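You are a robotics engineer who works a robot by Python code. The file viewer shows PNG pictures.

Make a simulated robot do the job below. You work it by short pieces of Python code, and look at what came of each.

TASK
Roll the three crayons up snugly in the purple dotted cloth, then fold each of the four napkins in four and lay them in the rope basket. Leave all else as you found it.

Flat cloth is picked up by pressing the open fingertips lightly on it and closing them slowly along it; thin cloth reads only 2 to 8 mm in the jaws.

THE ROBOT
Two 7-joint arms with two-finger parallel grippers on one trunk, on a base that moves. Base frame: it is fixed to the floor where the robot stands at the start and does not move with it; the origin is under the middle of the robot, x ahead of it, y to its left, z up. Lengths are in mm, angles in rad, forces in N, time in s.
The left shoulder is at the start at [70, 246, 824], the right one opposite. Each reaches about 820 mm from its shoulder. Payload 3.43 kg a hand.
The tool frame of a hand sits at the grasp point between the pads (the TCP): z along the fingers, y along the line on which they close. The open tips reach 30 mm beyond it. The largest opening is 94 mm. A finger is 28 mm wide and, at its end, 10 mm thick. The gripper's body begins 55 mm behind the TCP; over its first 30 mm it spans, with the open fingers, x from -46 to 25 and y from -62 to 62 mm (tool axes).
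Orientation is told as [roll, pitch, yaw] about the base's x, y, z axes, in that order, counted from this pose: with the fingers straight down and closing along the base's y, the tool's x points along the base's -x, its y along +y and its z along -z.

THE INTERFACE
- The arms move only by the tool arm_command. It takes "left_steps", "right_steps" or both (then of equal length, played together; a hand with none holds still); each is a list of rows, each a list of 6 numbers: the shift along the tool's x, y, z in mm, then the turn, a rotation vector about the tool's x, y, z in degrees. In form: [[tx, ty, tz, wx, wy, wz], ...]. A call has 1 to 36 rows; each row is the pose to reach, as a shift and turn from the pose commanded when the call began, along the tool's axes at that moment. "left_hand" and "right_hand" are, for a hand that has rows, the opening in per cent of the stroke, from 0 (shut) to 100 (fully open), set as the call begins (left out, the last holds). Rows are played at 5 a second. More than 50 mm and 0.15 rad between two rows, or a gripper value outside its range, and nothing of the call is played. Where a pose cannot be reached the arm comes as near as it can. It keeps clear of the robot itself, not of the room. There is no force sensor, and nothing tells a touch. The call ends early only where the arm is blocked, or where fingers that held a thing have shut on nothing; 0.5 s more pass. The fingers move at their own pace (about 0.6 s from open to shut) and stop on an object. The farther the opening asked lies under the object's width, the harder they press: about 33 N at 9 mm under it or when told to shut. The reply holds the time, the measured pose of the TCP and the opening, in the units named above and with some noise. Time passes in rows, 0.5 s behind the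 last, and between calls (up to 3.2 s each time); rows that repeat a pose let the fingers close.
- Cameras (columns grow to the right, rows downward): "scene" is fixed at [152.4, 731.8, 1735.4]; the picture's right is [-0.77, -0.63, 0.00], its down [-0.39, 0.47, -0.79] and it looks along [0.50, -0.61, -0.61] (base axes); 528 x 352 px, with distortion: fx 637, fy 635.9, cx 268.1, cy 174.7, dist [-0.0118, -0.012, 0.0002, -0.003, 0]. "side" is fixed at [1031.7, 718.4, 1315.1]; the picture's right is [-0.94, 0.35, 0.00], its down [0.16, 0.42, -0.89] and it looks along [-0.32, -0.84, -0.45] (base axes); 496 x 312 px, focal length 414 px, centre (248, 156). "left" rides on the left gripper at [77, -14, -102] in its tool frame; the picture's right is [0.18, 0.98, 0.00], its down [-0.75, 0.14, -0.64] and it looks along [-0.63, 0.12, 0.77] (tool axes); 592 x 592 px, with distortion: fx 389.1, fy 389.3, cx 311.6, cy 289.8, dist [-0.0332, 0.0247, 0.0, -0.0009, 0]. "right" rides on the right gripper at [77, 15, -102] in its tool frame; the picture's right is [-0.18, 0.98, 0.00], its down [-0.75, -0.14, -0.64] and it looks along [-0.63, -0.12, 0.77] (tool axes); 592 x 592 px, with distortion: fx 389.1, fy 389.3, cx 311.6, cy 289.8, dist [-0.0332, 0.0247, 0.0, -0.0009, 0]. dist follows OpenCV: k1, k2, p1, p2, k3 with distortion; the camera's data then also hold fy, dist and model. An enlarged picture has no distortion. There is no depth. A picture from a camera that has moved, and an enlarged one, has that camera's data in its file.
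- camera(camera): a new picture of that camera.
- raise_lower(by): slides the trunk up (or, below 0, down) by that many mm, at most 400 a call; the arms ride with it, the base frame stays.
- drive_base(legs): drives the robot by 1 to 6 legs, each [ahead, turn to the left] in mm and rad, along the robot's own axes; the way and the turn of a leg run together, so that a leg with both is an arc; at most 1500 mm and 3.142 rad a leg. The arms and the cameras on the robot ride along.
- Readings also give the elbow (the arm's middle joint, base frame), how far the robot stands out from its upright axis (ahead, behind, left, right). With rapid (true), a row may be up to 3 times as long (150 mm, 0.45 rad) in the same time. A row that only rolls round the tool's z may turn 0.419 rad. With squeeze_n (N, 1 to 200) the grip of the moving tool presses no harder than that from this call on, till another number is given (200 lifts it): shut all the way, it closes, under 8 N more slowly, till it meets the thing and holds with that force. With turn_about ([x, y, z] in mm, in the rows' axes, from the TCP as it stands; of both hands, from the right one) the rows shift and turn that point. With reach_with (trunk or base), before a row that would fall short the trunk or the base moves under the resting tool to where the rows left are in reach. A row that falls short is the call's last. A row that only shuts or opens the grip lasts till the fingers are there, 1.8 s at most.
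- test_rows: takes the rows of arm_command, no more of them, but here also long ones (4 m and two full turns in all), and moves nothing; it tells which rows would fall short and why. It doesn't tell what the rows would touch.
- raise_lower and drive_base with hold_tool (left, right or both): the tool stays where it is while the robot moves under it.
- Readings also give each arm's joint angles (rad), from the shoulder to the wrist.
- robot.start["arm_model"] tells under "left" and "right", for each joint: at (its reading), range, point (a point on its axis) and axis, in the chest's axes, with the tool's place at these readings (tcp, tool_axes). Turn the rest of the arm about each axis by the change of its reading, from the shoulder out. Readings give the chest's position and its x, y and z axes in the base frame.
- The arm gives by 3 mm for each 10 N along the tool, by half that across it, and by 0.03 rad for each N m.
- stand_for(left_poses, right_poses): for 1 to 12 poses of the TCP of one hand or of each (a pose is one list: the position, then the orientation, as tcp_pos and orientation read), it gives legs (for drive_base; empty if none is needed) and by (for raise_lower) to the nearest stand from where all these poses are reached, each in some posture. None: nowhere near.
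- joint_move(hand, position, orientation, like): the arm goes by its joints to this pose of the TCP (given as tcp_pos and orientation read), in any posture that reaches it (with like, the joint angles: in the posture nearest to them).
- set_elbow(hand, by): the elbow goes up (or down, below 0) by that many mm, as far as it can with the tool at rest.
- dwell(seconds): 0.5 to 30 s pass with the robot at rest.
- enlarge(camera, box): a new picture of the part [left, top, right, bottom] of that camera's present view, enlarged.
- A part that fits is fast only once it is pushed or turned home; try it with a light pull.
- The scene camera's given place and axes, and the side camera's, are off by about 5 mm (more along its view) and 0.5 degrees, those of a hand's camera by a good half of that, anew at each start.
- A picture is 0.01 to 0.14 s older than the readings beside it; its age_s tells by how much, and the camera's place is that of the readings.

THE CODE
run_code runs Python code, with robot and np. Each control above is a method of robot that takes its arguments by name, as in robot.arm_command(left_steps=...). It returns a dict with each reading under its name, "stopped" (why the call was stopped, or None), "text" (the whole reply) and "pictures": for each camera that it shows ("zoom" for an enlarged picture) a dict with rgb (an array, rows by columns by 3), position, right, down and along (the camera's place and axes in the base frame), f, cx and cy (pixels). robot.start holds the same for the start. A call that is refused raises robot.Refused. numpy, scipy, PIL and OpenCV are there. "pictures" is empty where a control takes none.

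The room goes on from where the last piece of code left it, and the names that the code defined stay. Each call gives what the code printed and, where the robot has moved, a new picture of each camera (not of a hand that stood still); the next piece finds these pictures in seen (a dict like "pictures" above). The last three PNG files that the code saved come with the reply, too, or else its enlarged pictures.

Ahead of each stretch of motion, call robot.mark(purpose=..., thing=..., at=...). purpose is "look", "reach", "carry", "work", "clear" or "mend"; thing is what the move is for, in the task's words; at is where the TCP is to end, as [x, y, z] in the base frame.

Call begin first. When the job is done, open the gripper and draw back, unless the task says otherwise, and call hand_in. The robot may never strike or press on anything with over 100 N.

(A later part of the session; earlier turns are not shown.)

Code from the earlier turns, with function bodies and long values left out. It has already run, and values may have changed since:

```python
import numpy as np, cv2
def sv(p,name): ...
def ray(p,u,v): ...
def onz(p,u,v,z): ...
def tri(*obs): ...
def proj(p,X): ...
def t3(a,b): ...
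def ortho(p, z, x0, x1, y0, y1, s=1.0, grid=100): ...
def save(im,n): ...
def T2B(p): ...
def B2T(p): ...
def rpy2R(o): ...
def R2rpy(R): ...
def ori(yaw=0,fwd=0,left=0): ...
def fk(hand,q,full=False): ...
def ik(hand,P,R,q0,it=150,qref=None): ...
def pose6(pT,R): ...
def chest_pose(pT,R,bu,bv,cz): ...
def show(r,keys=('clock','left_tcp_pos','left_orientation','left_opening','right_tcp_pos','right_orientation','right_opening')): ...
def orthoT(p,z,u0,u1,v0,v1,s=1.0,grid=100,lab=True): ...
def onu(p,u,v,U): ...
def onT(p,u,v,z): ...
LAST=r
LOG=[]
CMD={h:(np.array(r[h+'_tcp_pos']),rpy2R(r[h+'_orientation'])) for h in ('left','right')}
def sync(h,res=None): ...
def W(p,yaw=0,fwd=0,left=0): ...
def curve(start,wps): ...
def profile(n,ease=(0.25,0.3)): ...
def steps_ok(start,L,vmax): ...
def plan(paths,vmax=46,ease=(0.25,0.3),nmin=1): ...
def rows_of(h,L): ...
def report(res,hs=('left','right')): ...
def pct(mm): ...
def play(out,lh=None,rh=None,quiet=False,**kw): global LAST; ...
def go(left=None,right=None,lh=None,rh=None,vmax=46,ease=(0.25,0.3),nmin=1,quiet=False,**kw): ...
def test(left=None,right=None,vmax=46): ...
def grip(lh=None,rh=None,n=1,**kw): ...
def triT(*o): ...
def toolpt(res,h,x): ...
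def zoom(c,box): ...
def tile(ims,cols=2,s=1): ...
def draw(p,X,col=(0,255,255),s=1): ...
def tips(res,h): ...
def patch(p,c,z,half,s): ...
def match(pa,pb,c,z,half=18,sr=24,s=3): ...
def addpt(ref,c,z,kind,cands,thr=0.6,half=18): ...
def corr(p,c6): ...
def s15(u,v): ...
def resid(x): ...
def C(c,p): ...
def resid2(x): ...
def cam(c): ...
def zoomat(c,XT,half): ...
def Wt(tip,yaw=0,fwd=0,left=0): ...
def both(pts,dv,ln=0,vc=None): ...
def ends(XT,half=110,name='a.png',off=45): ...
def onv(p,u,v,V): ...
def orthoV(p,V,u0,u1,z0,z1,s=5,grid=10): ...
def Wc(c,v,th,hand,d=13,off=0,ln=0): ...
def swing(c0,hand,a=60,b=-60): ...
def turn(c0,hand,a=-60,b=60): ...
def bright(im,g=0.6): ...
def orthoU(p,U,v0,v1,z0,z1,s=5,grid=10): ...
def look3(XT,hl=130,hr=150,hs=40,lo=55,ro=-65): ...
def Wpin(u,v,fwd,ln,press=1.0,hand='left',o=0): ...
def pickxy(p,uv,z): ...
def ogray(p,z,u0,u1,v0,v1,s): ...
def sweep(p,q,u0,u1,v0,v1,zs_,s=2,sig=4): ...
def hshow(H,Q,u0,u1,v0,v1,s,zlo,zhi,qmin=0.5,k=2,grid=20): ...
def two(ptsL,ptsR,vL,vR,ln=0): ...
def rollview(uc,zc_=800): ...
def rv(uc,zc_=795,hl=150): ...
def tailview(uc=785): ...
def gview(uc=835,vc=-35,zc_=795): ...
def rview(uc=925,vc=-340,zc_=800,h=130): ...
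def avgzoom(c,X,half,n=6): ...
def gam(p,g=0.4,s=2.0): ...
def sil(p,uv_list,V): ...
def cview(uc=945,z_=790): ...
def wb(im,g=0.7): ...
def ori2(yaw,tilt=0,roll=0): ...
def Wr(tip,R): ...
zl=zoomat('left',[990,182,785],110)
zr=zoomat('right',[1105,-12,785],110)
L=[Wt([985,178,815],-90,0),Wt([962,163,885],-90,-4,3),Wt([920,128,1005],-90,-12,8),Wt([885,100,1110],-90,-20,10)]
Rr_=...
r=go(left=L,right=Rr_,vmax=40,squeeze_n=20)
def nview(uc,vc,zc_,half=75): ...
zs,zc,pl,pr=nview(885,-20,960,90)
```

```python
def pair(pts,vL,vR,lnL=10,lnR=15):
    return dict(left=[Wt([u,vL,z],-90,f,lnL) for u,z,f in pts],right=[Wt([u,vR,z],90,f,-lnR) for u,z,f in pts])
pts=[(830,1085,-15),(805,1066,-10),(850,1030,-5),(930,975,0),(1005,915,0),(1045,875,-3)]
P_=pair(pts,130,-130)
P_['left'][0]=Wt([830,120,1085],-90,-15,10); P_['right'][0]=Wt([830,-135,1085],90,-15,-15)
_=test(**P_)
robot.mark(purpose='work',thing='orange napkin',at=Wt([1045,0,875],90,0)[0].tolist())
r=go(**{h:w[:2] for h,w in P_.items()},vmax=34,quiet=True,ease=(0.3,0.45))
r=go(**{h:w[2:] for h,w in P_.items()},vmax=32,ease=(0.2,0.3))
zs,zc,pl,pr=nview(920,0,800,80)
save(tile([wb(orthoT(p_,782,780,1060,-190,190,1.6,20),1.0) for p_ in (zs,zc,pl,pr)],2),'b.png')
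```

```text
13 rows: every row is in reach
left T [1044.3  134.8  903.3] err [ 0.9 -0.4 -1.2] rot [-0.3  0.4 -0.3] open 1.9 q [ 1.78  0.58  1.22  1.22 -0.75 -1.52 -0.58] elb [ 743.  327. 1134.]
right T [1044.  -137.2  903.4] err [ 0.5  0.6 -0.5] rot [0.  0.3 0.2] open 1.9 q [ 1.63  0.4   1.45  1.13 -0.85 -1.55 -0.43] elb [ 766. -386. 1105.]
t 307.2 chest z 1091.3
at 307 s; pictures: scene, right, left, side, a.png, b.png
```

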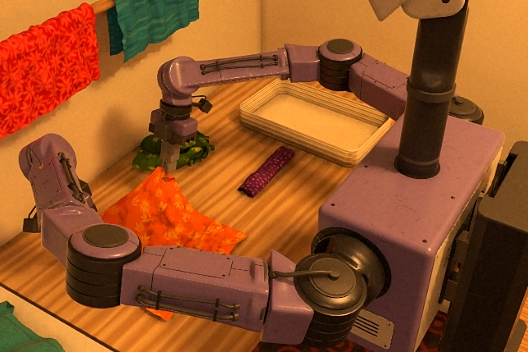

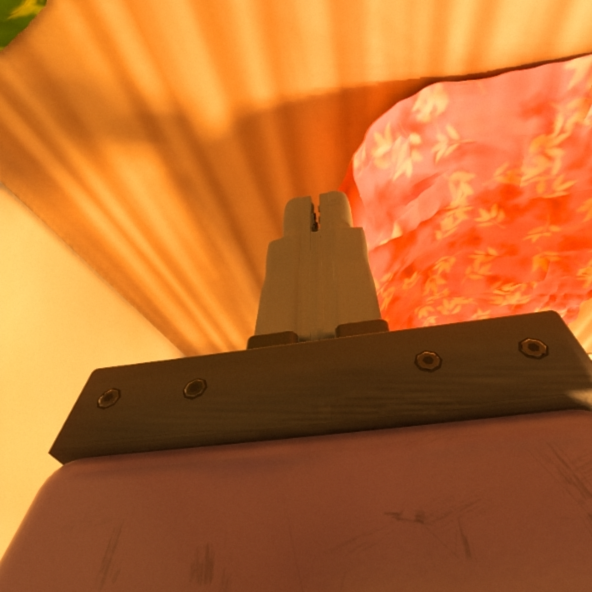

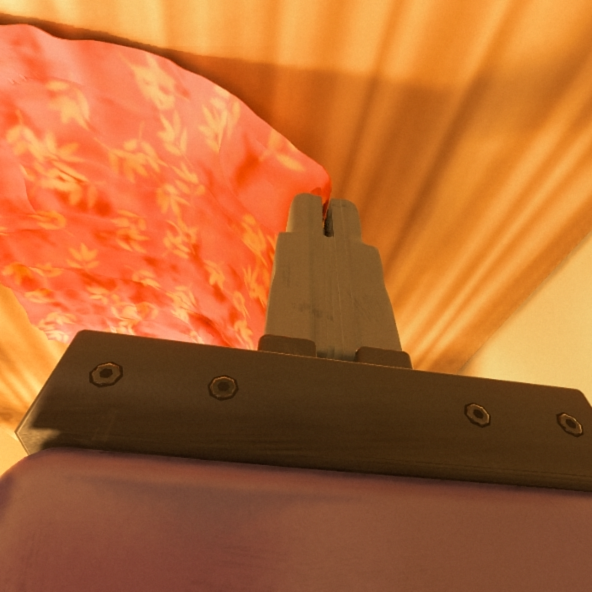

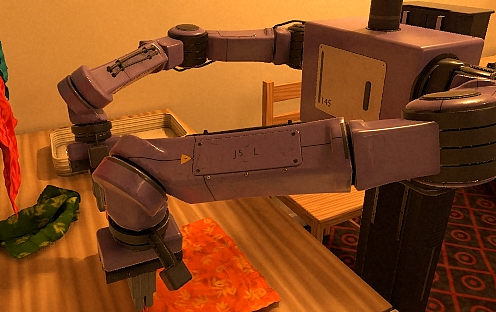

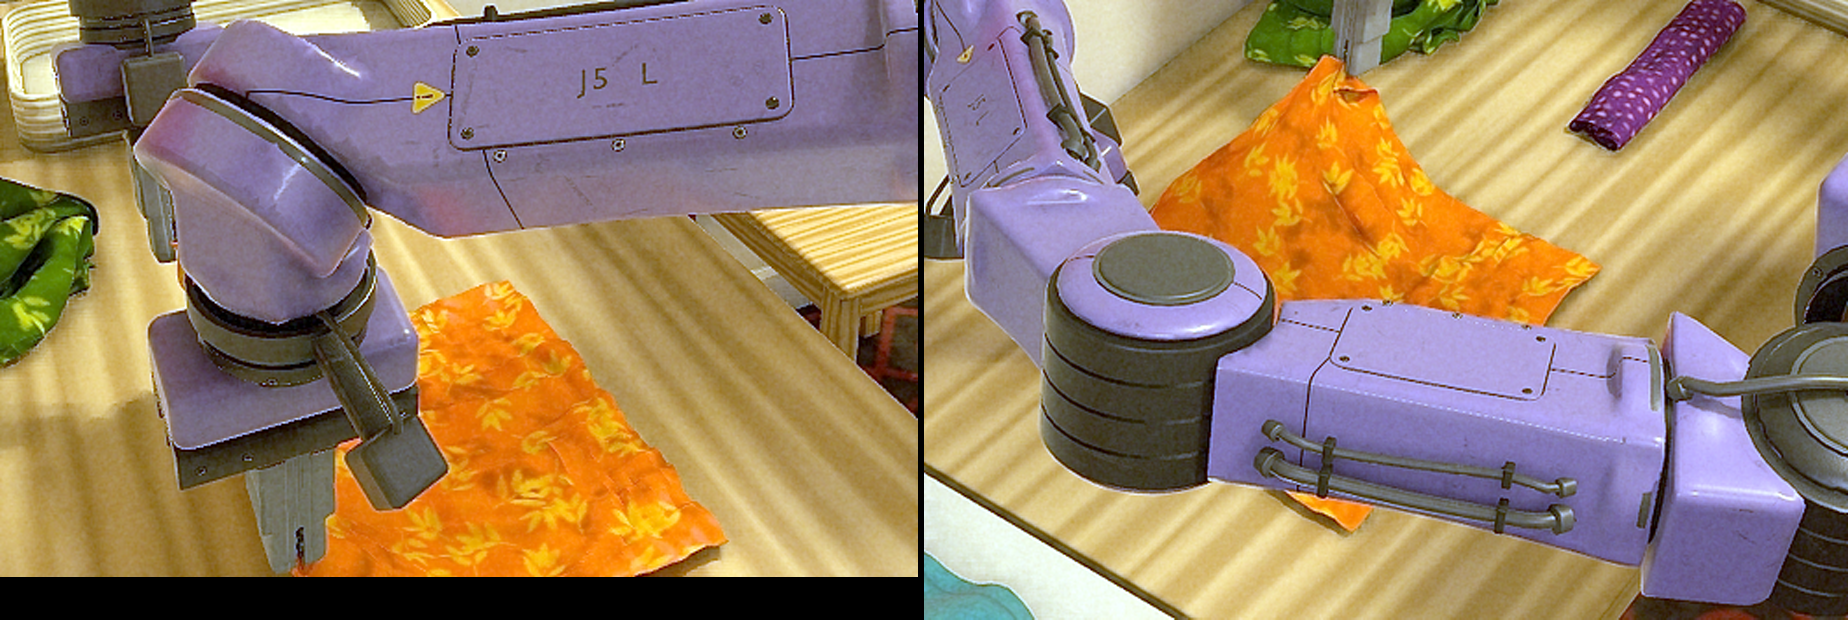

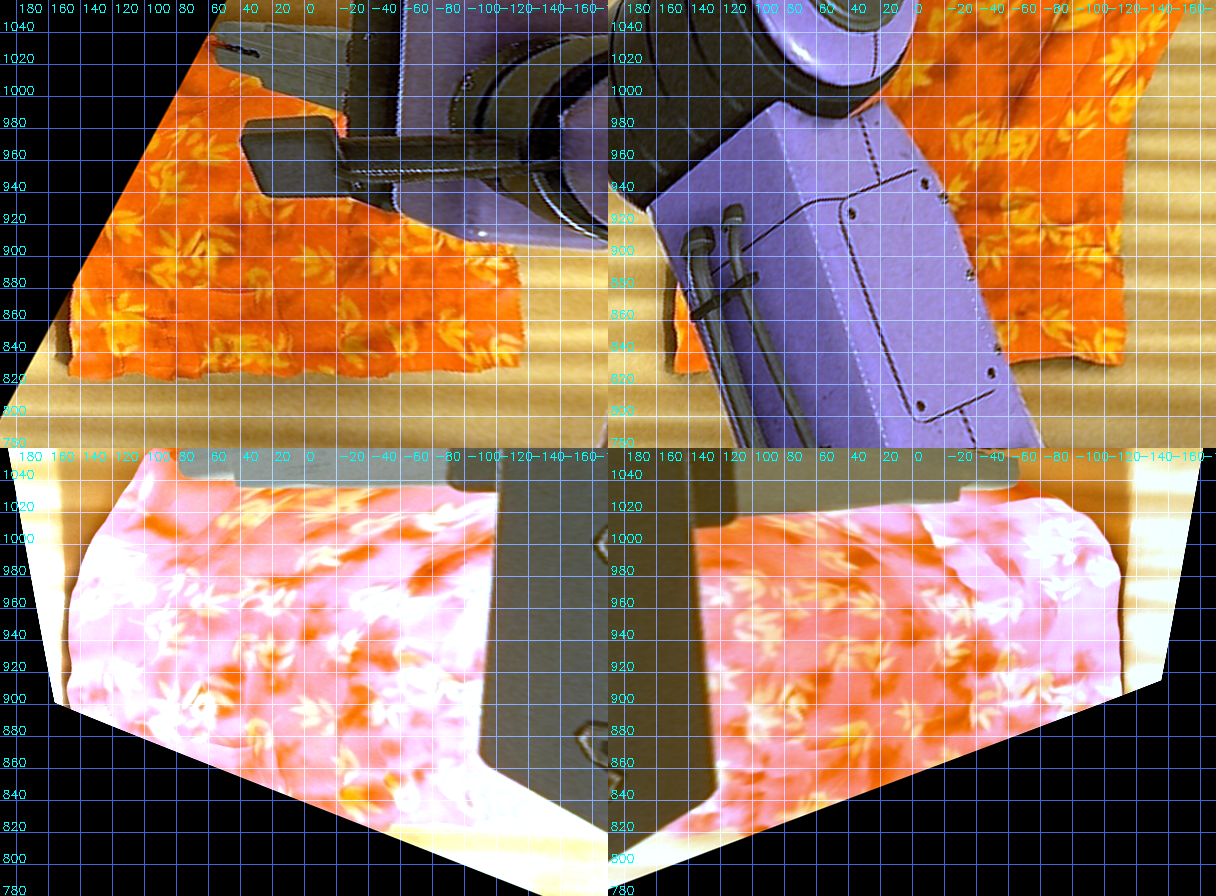

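```python
def pair2(pts,vL,vR,duL=0,duR=0):
    return dict(left=[Wt([u+duL,vL,z],-90,f,ln*0.7) for u,z,f,ln in pts],right=[Wt([u+duR,vR,z],90,f,-ln) for u,z,f,ln in pts])
pts=[(1000,893,-10,15),(940,888,-22,15),(882,850,-36,14),(852,817,-43,12),(841,798,-45,10)]
P_=pair2(pts,137,-119,-2,3)
_=test(**P_)
robot.mark(purpose='work',thing='orange napkin, first fold',at=Wt([841,9,798],90,-45)[0].tolist())
r=go(**P_,vmax=30)
zs,zc,pl,pr=nview(900,10,790,65)
save(tile([wb(orthoT(p_,786,780,1020,-170,190,2.4,20),1.0) for p_ in (zs,zc,pl,pr)],2),'b.png')
```

```text
8 rows: left hand would fall short: row 7, 8 (row 7: joint 4 at its end (1 is at the shoulder); short by 30.0 mm and 0.07 rad; the last pose is in reach with the trunk moved by 50.0 mm; with reach_with the robot looks for a place from which the rows are in reach)
left T [844.2 141.  853.5] err [26.3  0.4 34.4] rot [-1.8  5.3 -1.7] open 1.9 q [ 1.78  1.31  0.97  2.51 -2.25 -1.15  0.22] elb [ 590.  464. 1096.]
right T [ 834.  -124.5  837.2] err [10.9 -0.3 18.3] rot [1.2 1.8 1.4] open 1.9 q [ 1.57  0.76  1.13  2.4  -2.3  -1.47  0.72] elb [ 716. -482. 1078.]
t 309.7 chest z 1090.5
at 310 s; pictures: scene, right, left, side, a.png, b.png
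```

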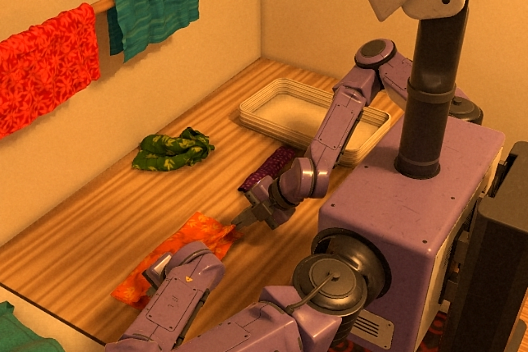

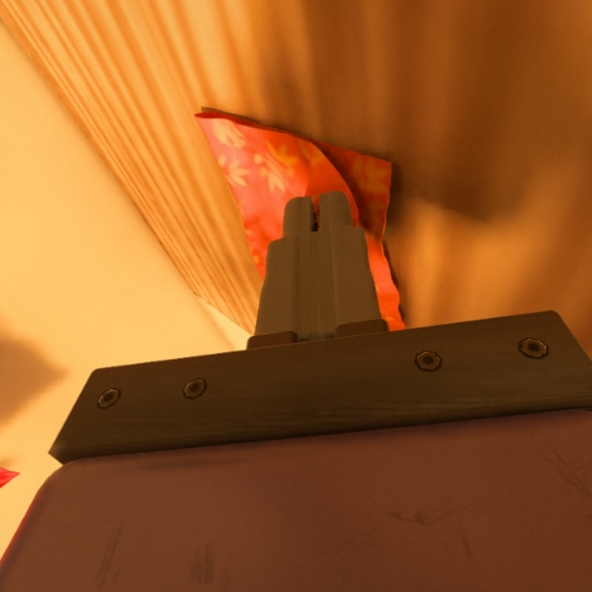

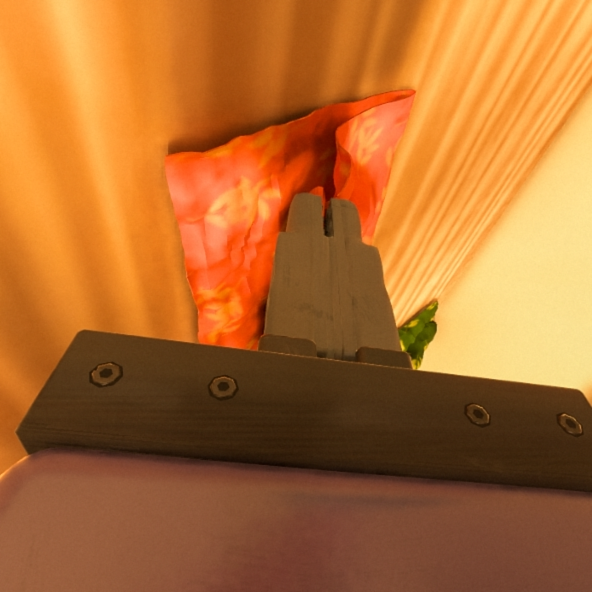

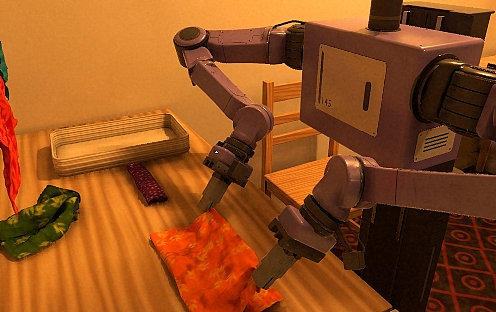

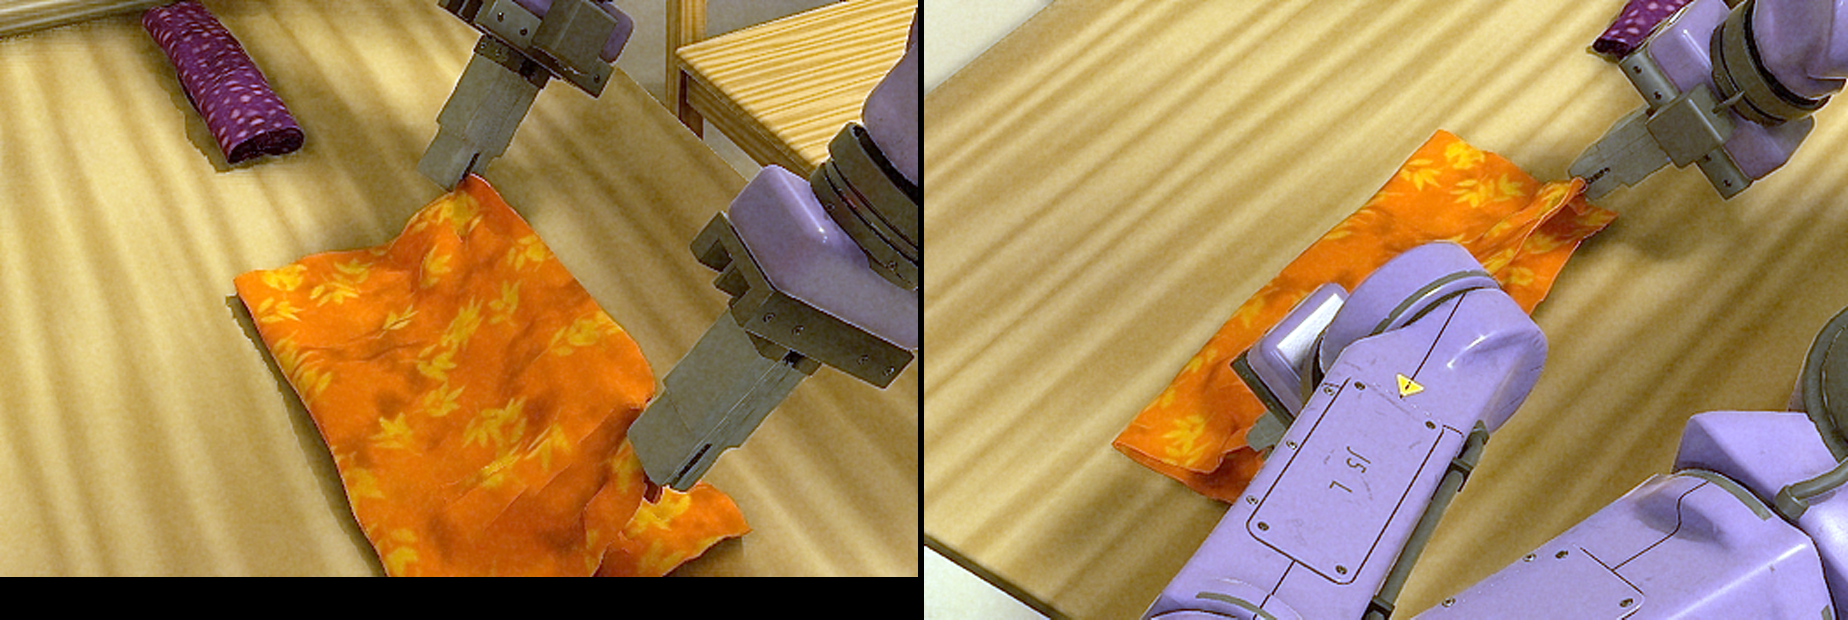

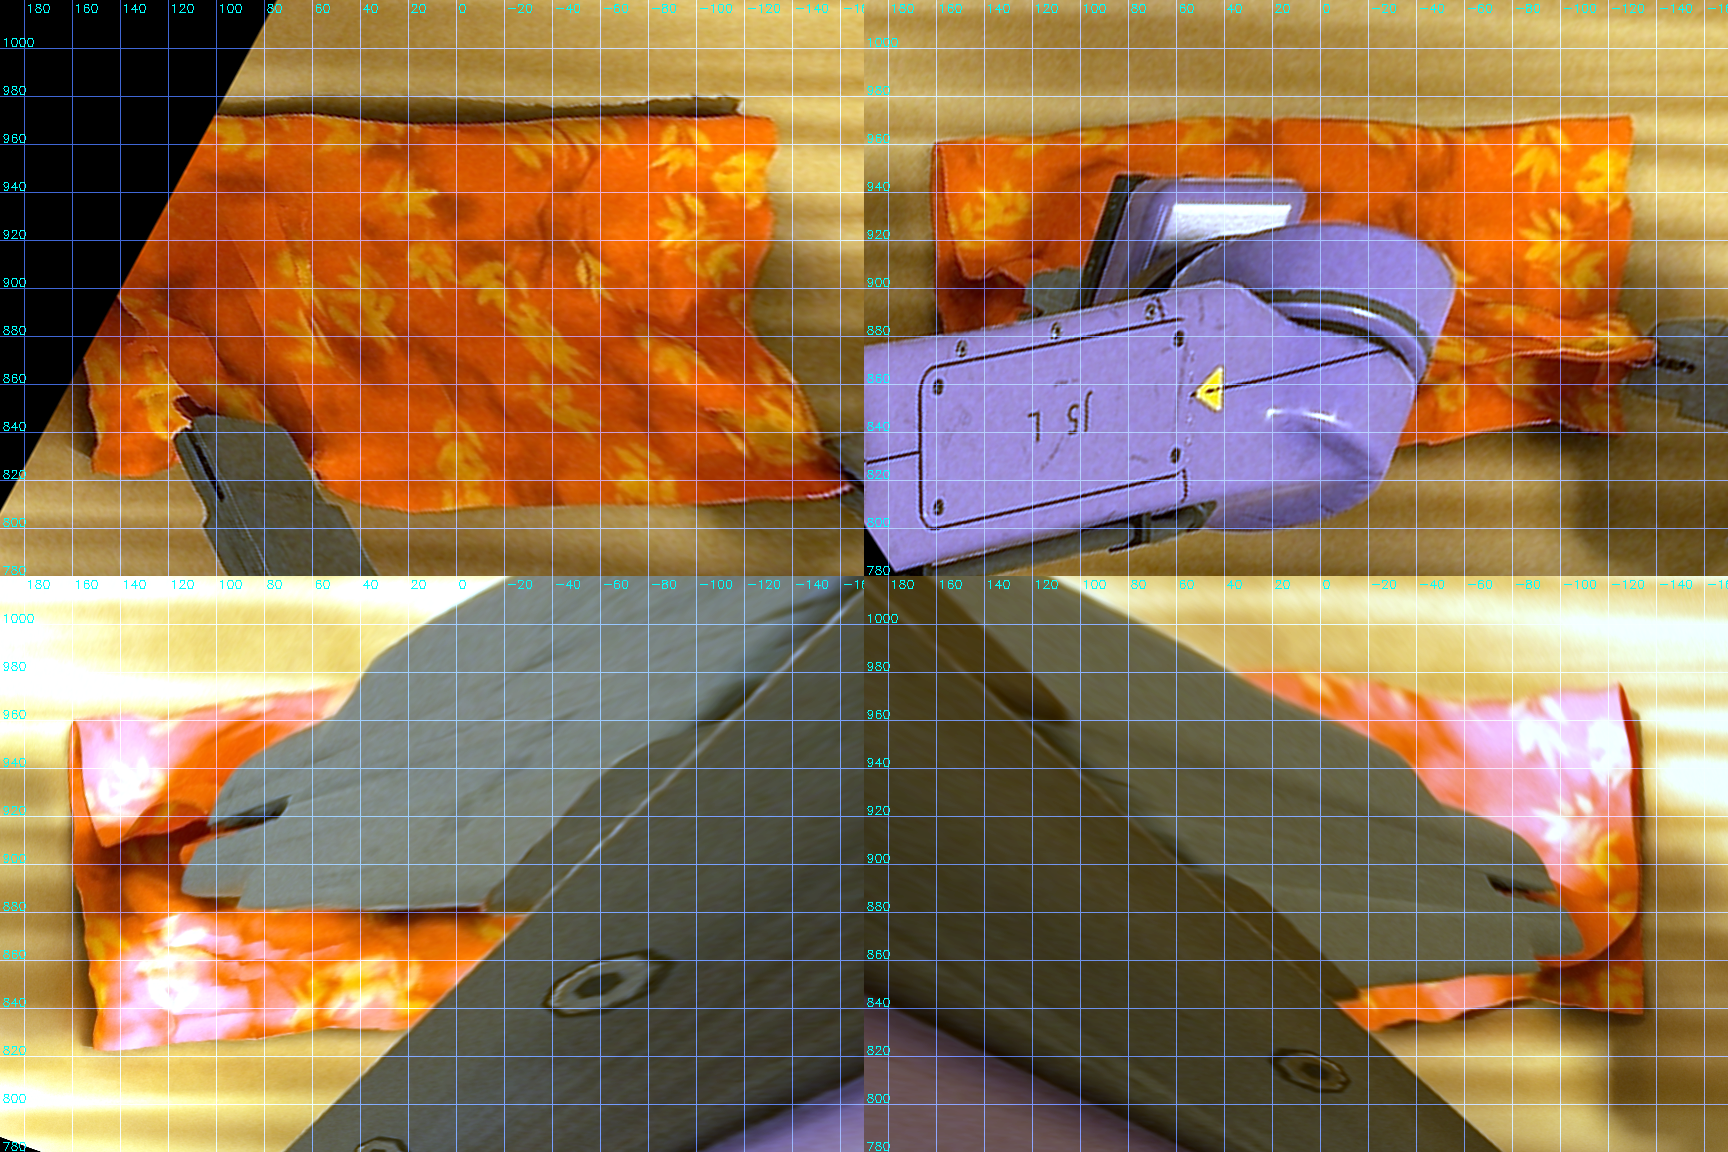

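```python
print(LAST['text'])
def play(out,lh=None,rh=None,quiet=False,**kw):
    global LAST
    n=len(next(iter(out.values())))
    k=int(np.ceil(n/36)); m=int(np.ceil(n/k))
    for i in range(0,n,m):
        a=dict(kw)
        for h,L in out.items(): a[h+'_steps']=rows_of(h,L[i:i+m])
        if i==0:
            if lh is not None: a['left_hand']=pct(lh)
            if rh is not None: a['right_hand']=pct(rh)
        res=robot.arm_command(**a); LAST=res; LOG.append(res)
        for h,L in out.items(): CMD[h]=L[i:i+m][-1]
        if res['stopped'] or 'short' in res['text']:
            print(res['text'][-600:]); 
            for h in out: sync(h,res)
            raise RuntimeError('stopped: '+str(res['stopped']))
    if not quiet: report(res,list(out))
    return res
def reach_ok(left=None,right=None,vmax=46):
    res=test(left,right,vmax); return 'every row is in reach' in res['text']
def gos(left=None,right=None,vmax=46,**kw):
    if not reach_ok(left,right,vmax): raise RuntimeError('not in reach')
    return go(left=left,right=right,vmax=vmax,**kw)
def tipT(h,res=None):
    res=res or LAST; R=rpy2R(res[h+'_orientation']); return B2T(np.array(res[h+'_tcp_pos'])+30*R[:,2]).round(1)
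print(tipT('left'),tipT('right'))
```

```text
clock: 309.7
left_tcp_pos: [818.3, 250.9, 853.5]
left_orientation: [0.7, -0.126, -1.545]
left_opening: 1.9
left_joint angles: [1.785, 1.306, 0.974, 2.512, -2.248, -1.154, 0.223]
left_elbow: [524.0, 538.0, 1096.0]
left hand out of reach, approached as far as the arm can: row 10 (row 10: joint 4 at its end (1 is at the shoulder); short by 22.0 mm and 0.052 rad)
right_tcp_pos: [843.1, -13.7, 837.2]
right_orientation: [-0.764, -0.148, 1.847]
right_opening: 1.9
right_joint angles: [1.573, 0.763, 1.131, 2.403, -2.295, -1.47, 0.721]
right_elbow: [773.0, -384.0, 1078.0]
left joints allow a turn about the tool's z of: [4.363, -2.793]
right joints allow a turn about the tool's z of: [3.491, -4.189]
trunk travel left (down, up): [-672.0, 168.0]
robot x, y, heading: [422.2, 0.9, 0.133]
stands out: [450.0, 270.0, 590.0, 500.0]
chest position: [422.5, 0.8, 1090.5]
chest axes: [[0.9916, 0.1297, -0.0003], [-0.1297, 0.9916, 0.0001], [0.0003, 0.0, 1.0]]
[863.1 136.1 830.7] [ 854.  -118.4  815.8]
at 310 s; pictures: none, as the robot has not moved
```

```python
sync('left'); sync('right')
def play(out,lh=None,rh=None,quiet=False,**kw):
    global LAST
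    n=len(next(iter(out.values())))
    k=int(np.ceil(n/36)); m=int(np.ceil(n/k))
    for i in range(0,n,m):
        a=dict(kw)
        for h,L in out.items(): a[h+'_steps']=rows_of(h,L[i:i+m])
        if i==0:
            if lh is not None: a['left_hand']=pct(lh)
            if rh is not None: a['right_hand']=pct(rh)
        res=robot.arm_command(**a); LAST=res; LOG.append(res)
        for h,L in out.items(): CMD[h]=L[i:i+m][-1]
        if res['stopped'] or 'out of reach' in res['text'] or 'short by' in res['text']:
            print(res['text']); 
            for h in out: sync(h,res)
            raise RuntimeError('stopped: '+str(res['stopped']))
    if not quiet: report(res,list(out))
    return res
r=gos(left=[Wt([843,138,814],-90,-27,6)],right=[Wt([848,-119,812],90,-43,-10)],vmax=22)
```

```text
5 rows: every row is in reach
left T [830.  141.3 840.8] err [0.6 0.1 0.2] rot [0.1 0.2 0.1] open 1.9 q [ 1.78  1.22  1.03  2.45 -1.9  -1.27  0.18] elb [ 613.  454. 1105.]
right T [ 827.7 -125.   833.7] err [-0.1 -0.8  0.1] rot [ 0.3 -0.  -0.2] open 1.9 q [ 1.54  0.74  1.13  2.4  -2.28 -1.54  0.77] elb [ 719. -477. 1074.]
t 311.5 chest z 1094.1
at 312 s; pictures: scene, right, left, side
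```

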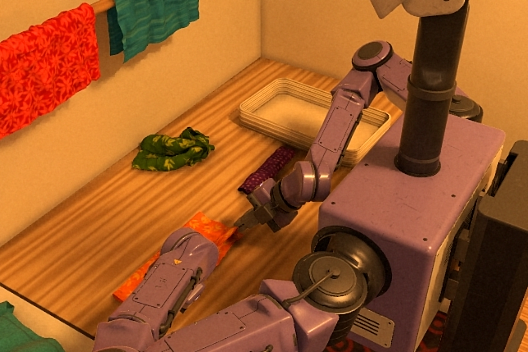

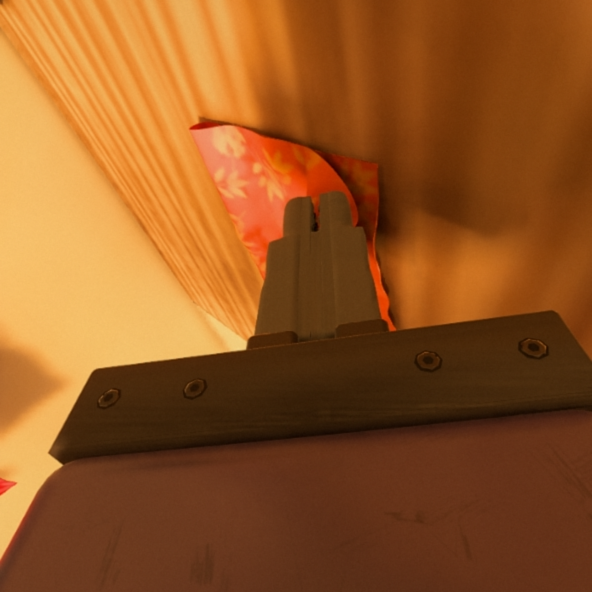

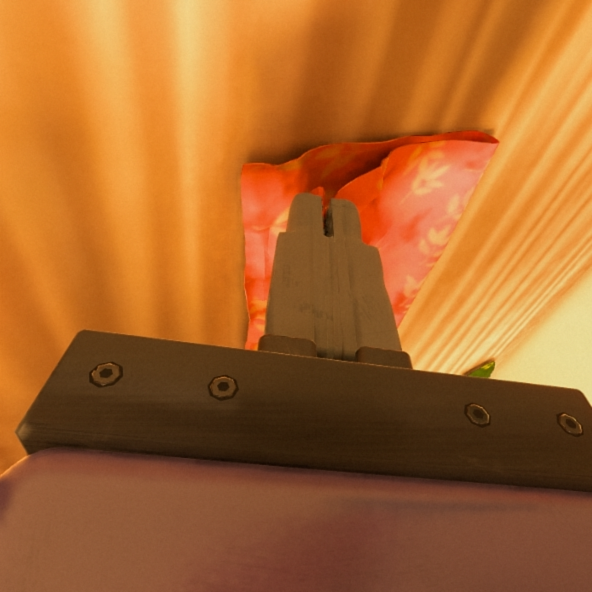

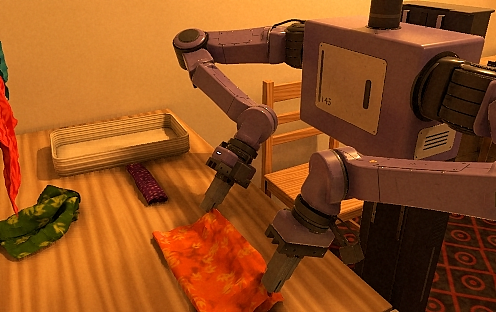

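```python
r=gos(left=[Wt([832,139,793],-90,-27,6)],right=[Wt([848,-119,797],90,-43,-10)],vmax=16)
zs,zc,pl,pr=nview(900,10,790,65)
save(tile([wb(orthoT(p_,786,780,1020,-170,190,2.4,20),1.0) for p_ in (zs,zc,pl,pr)],2),'b.png')
```

```text
2 rows: every row is in reach
left T [818.7 142.2 820.2] err [0.3 0.  0.6] rot [0.1 0.1 0.1] open 1.9 q [ 1.74  1.23  0.99  2.46 -2.   -1.25  0.21] elb [ 612.  455. 1098.]
right T [ 827.8 -124.7  818.2] err [-0.1 -0.5 -0.4] rot [ 0.3 -0.  -0.2] open 1.9 q [ 1.51  0.73  1.11  2.38 -2.34 -1.52  0.78] elb [ 721. -474. 1067.]
t 312.6 chest z 1094.1
at 313 s; pictures: scene, right, left, side, a.png, b.png
```

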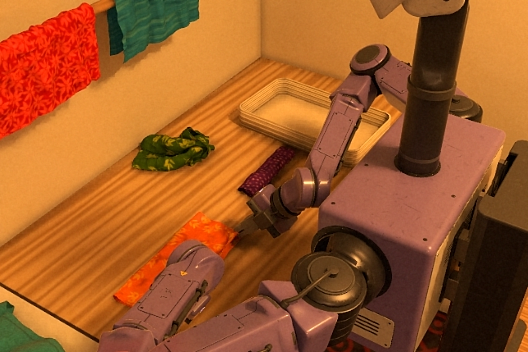

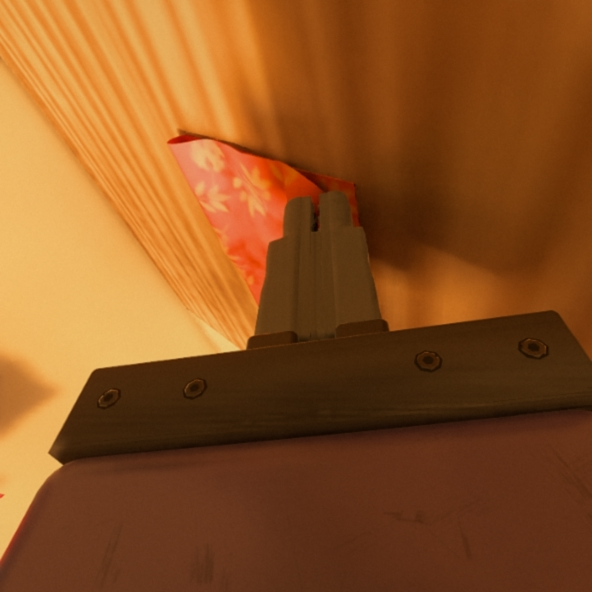

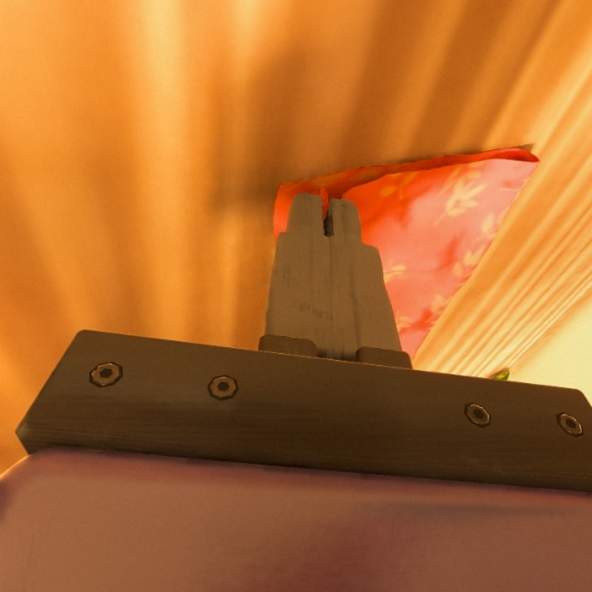

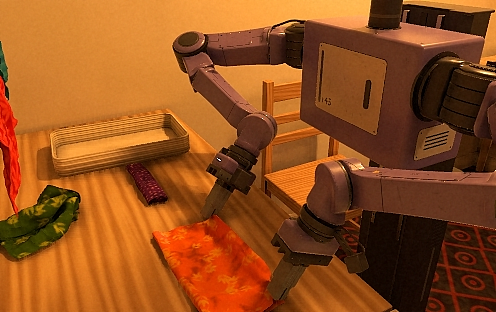

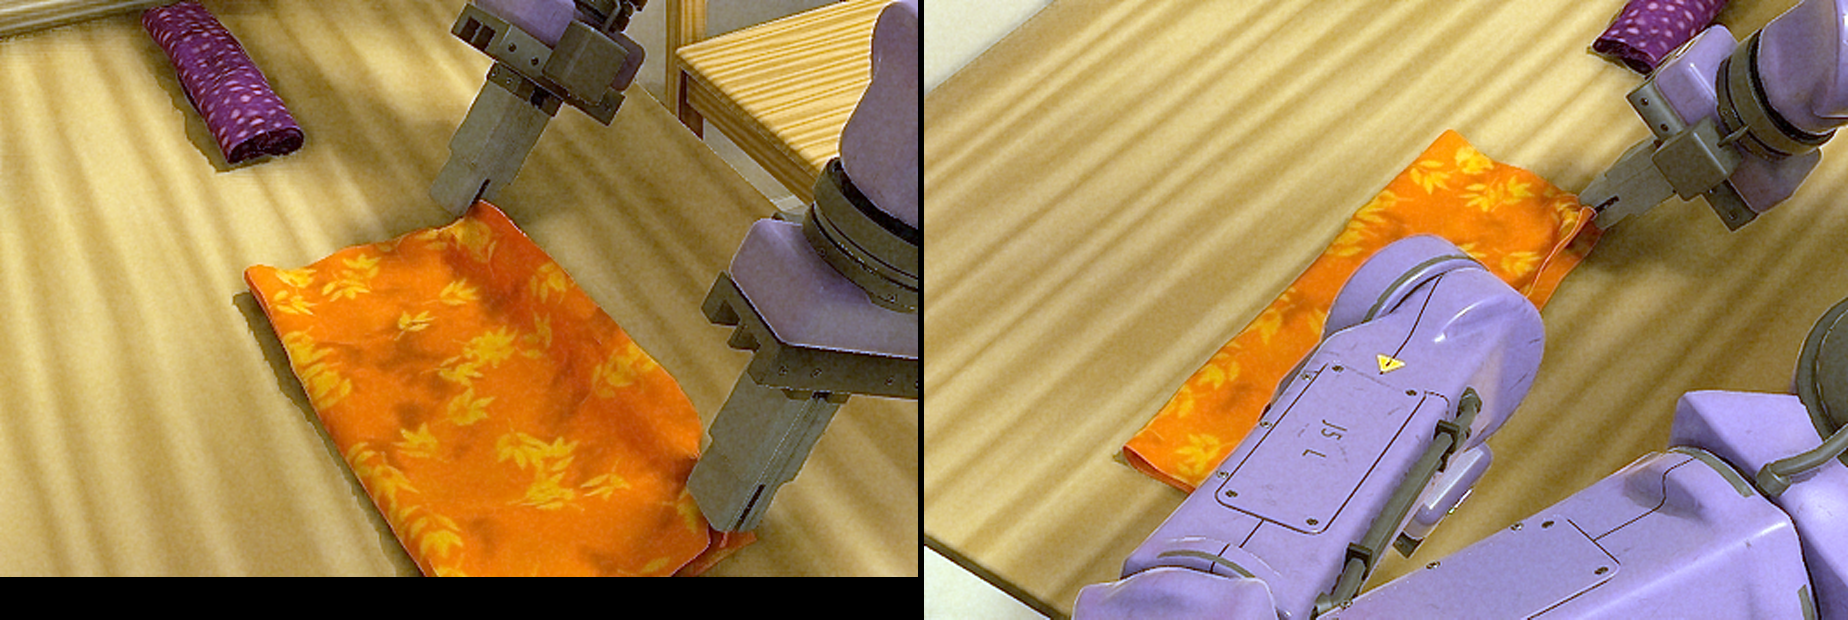

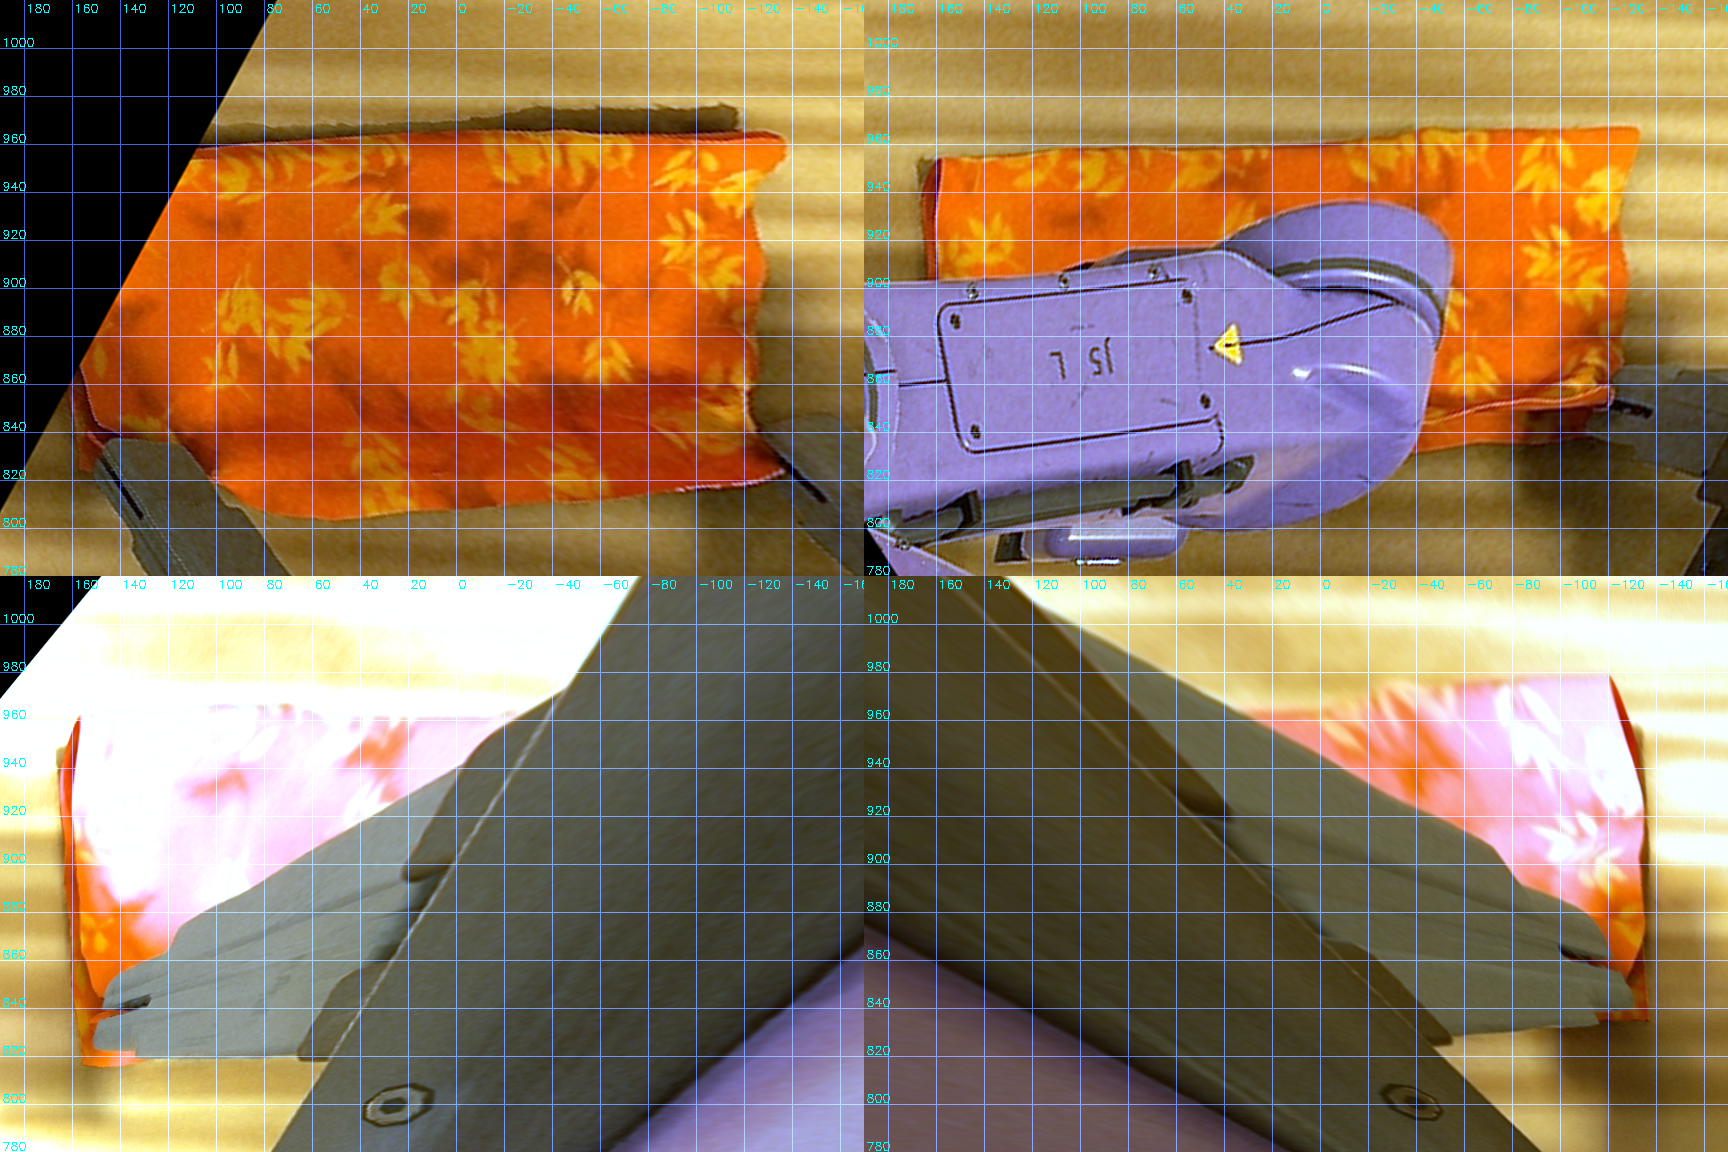

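```python
robot.mark(purpose='clear',thing='orange napkin',at=Wt([835,-120,835],90,-35)[0].tolist())
r=grip(lh=15,rh=15)
r=gos(left=[Wt([820,142,815],-90,-25,6),Wt([815,175,860],-90,-10,4),Wt([830,215,900],-90,0,0)],right=[Wt([830,-122,816],90,-41,-10),Wt([835,-105,858],65,-22,-6),Wt([880,-15,870],10,0,0)],vmax=40)
zs,zc,pl,pr=nview(890,10,790,62)
save(tile([wb(orthoT(p_,786,780,1020,-170,190,2.4,20),1.0) for p_ in (zs,zc,pl,pr)],2),'b.png')
```

```text
left T [818.7 142.2 820. ] err [0.3 0.  0.4] rot [0.1 0.1 0.1] open 14.8 q [ 1.74  1.23  0.99  2.46 -2.   -1.25  0.21] elb [ 612.  455. 1098.]
right T [ 828.  -124.8  818.1] err [ 0.1 -0.6 -0.5] rot [ 0.3  0.1 -0.2] open 14.8 q [ 1.51  0.73  1.11  2.38 -2.34 -1.52  0.78] elb [ 721. -474. 1067.]
t 313.1 chest z 1094.0
17 rows: every row is in reach
left T [829.5 215.2 930.3] err [-0.5  0.2  0.3] rot [0.1 0.  0.6] open 14.8 q [ 2.1   1.25  1.1   2.18 -0.85 -1.82 -0.09] elb [ 597.  457. 1138.]
right T [880.3 -15.8 899.7] err [ 0.3 -0.8 -0.3] rot [ 0.1  0.1 -0.1] open 14.8 q [ 1.76  0.2   1.37  1.57 -0.87 -1.68  1.67] elb [ 773. -332. 1139.]
t 317.1 chest z 1090.8
at 317 s; pictures: scene, right, left, side, a.png, b.png
```

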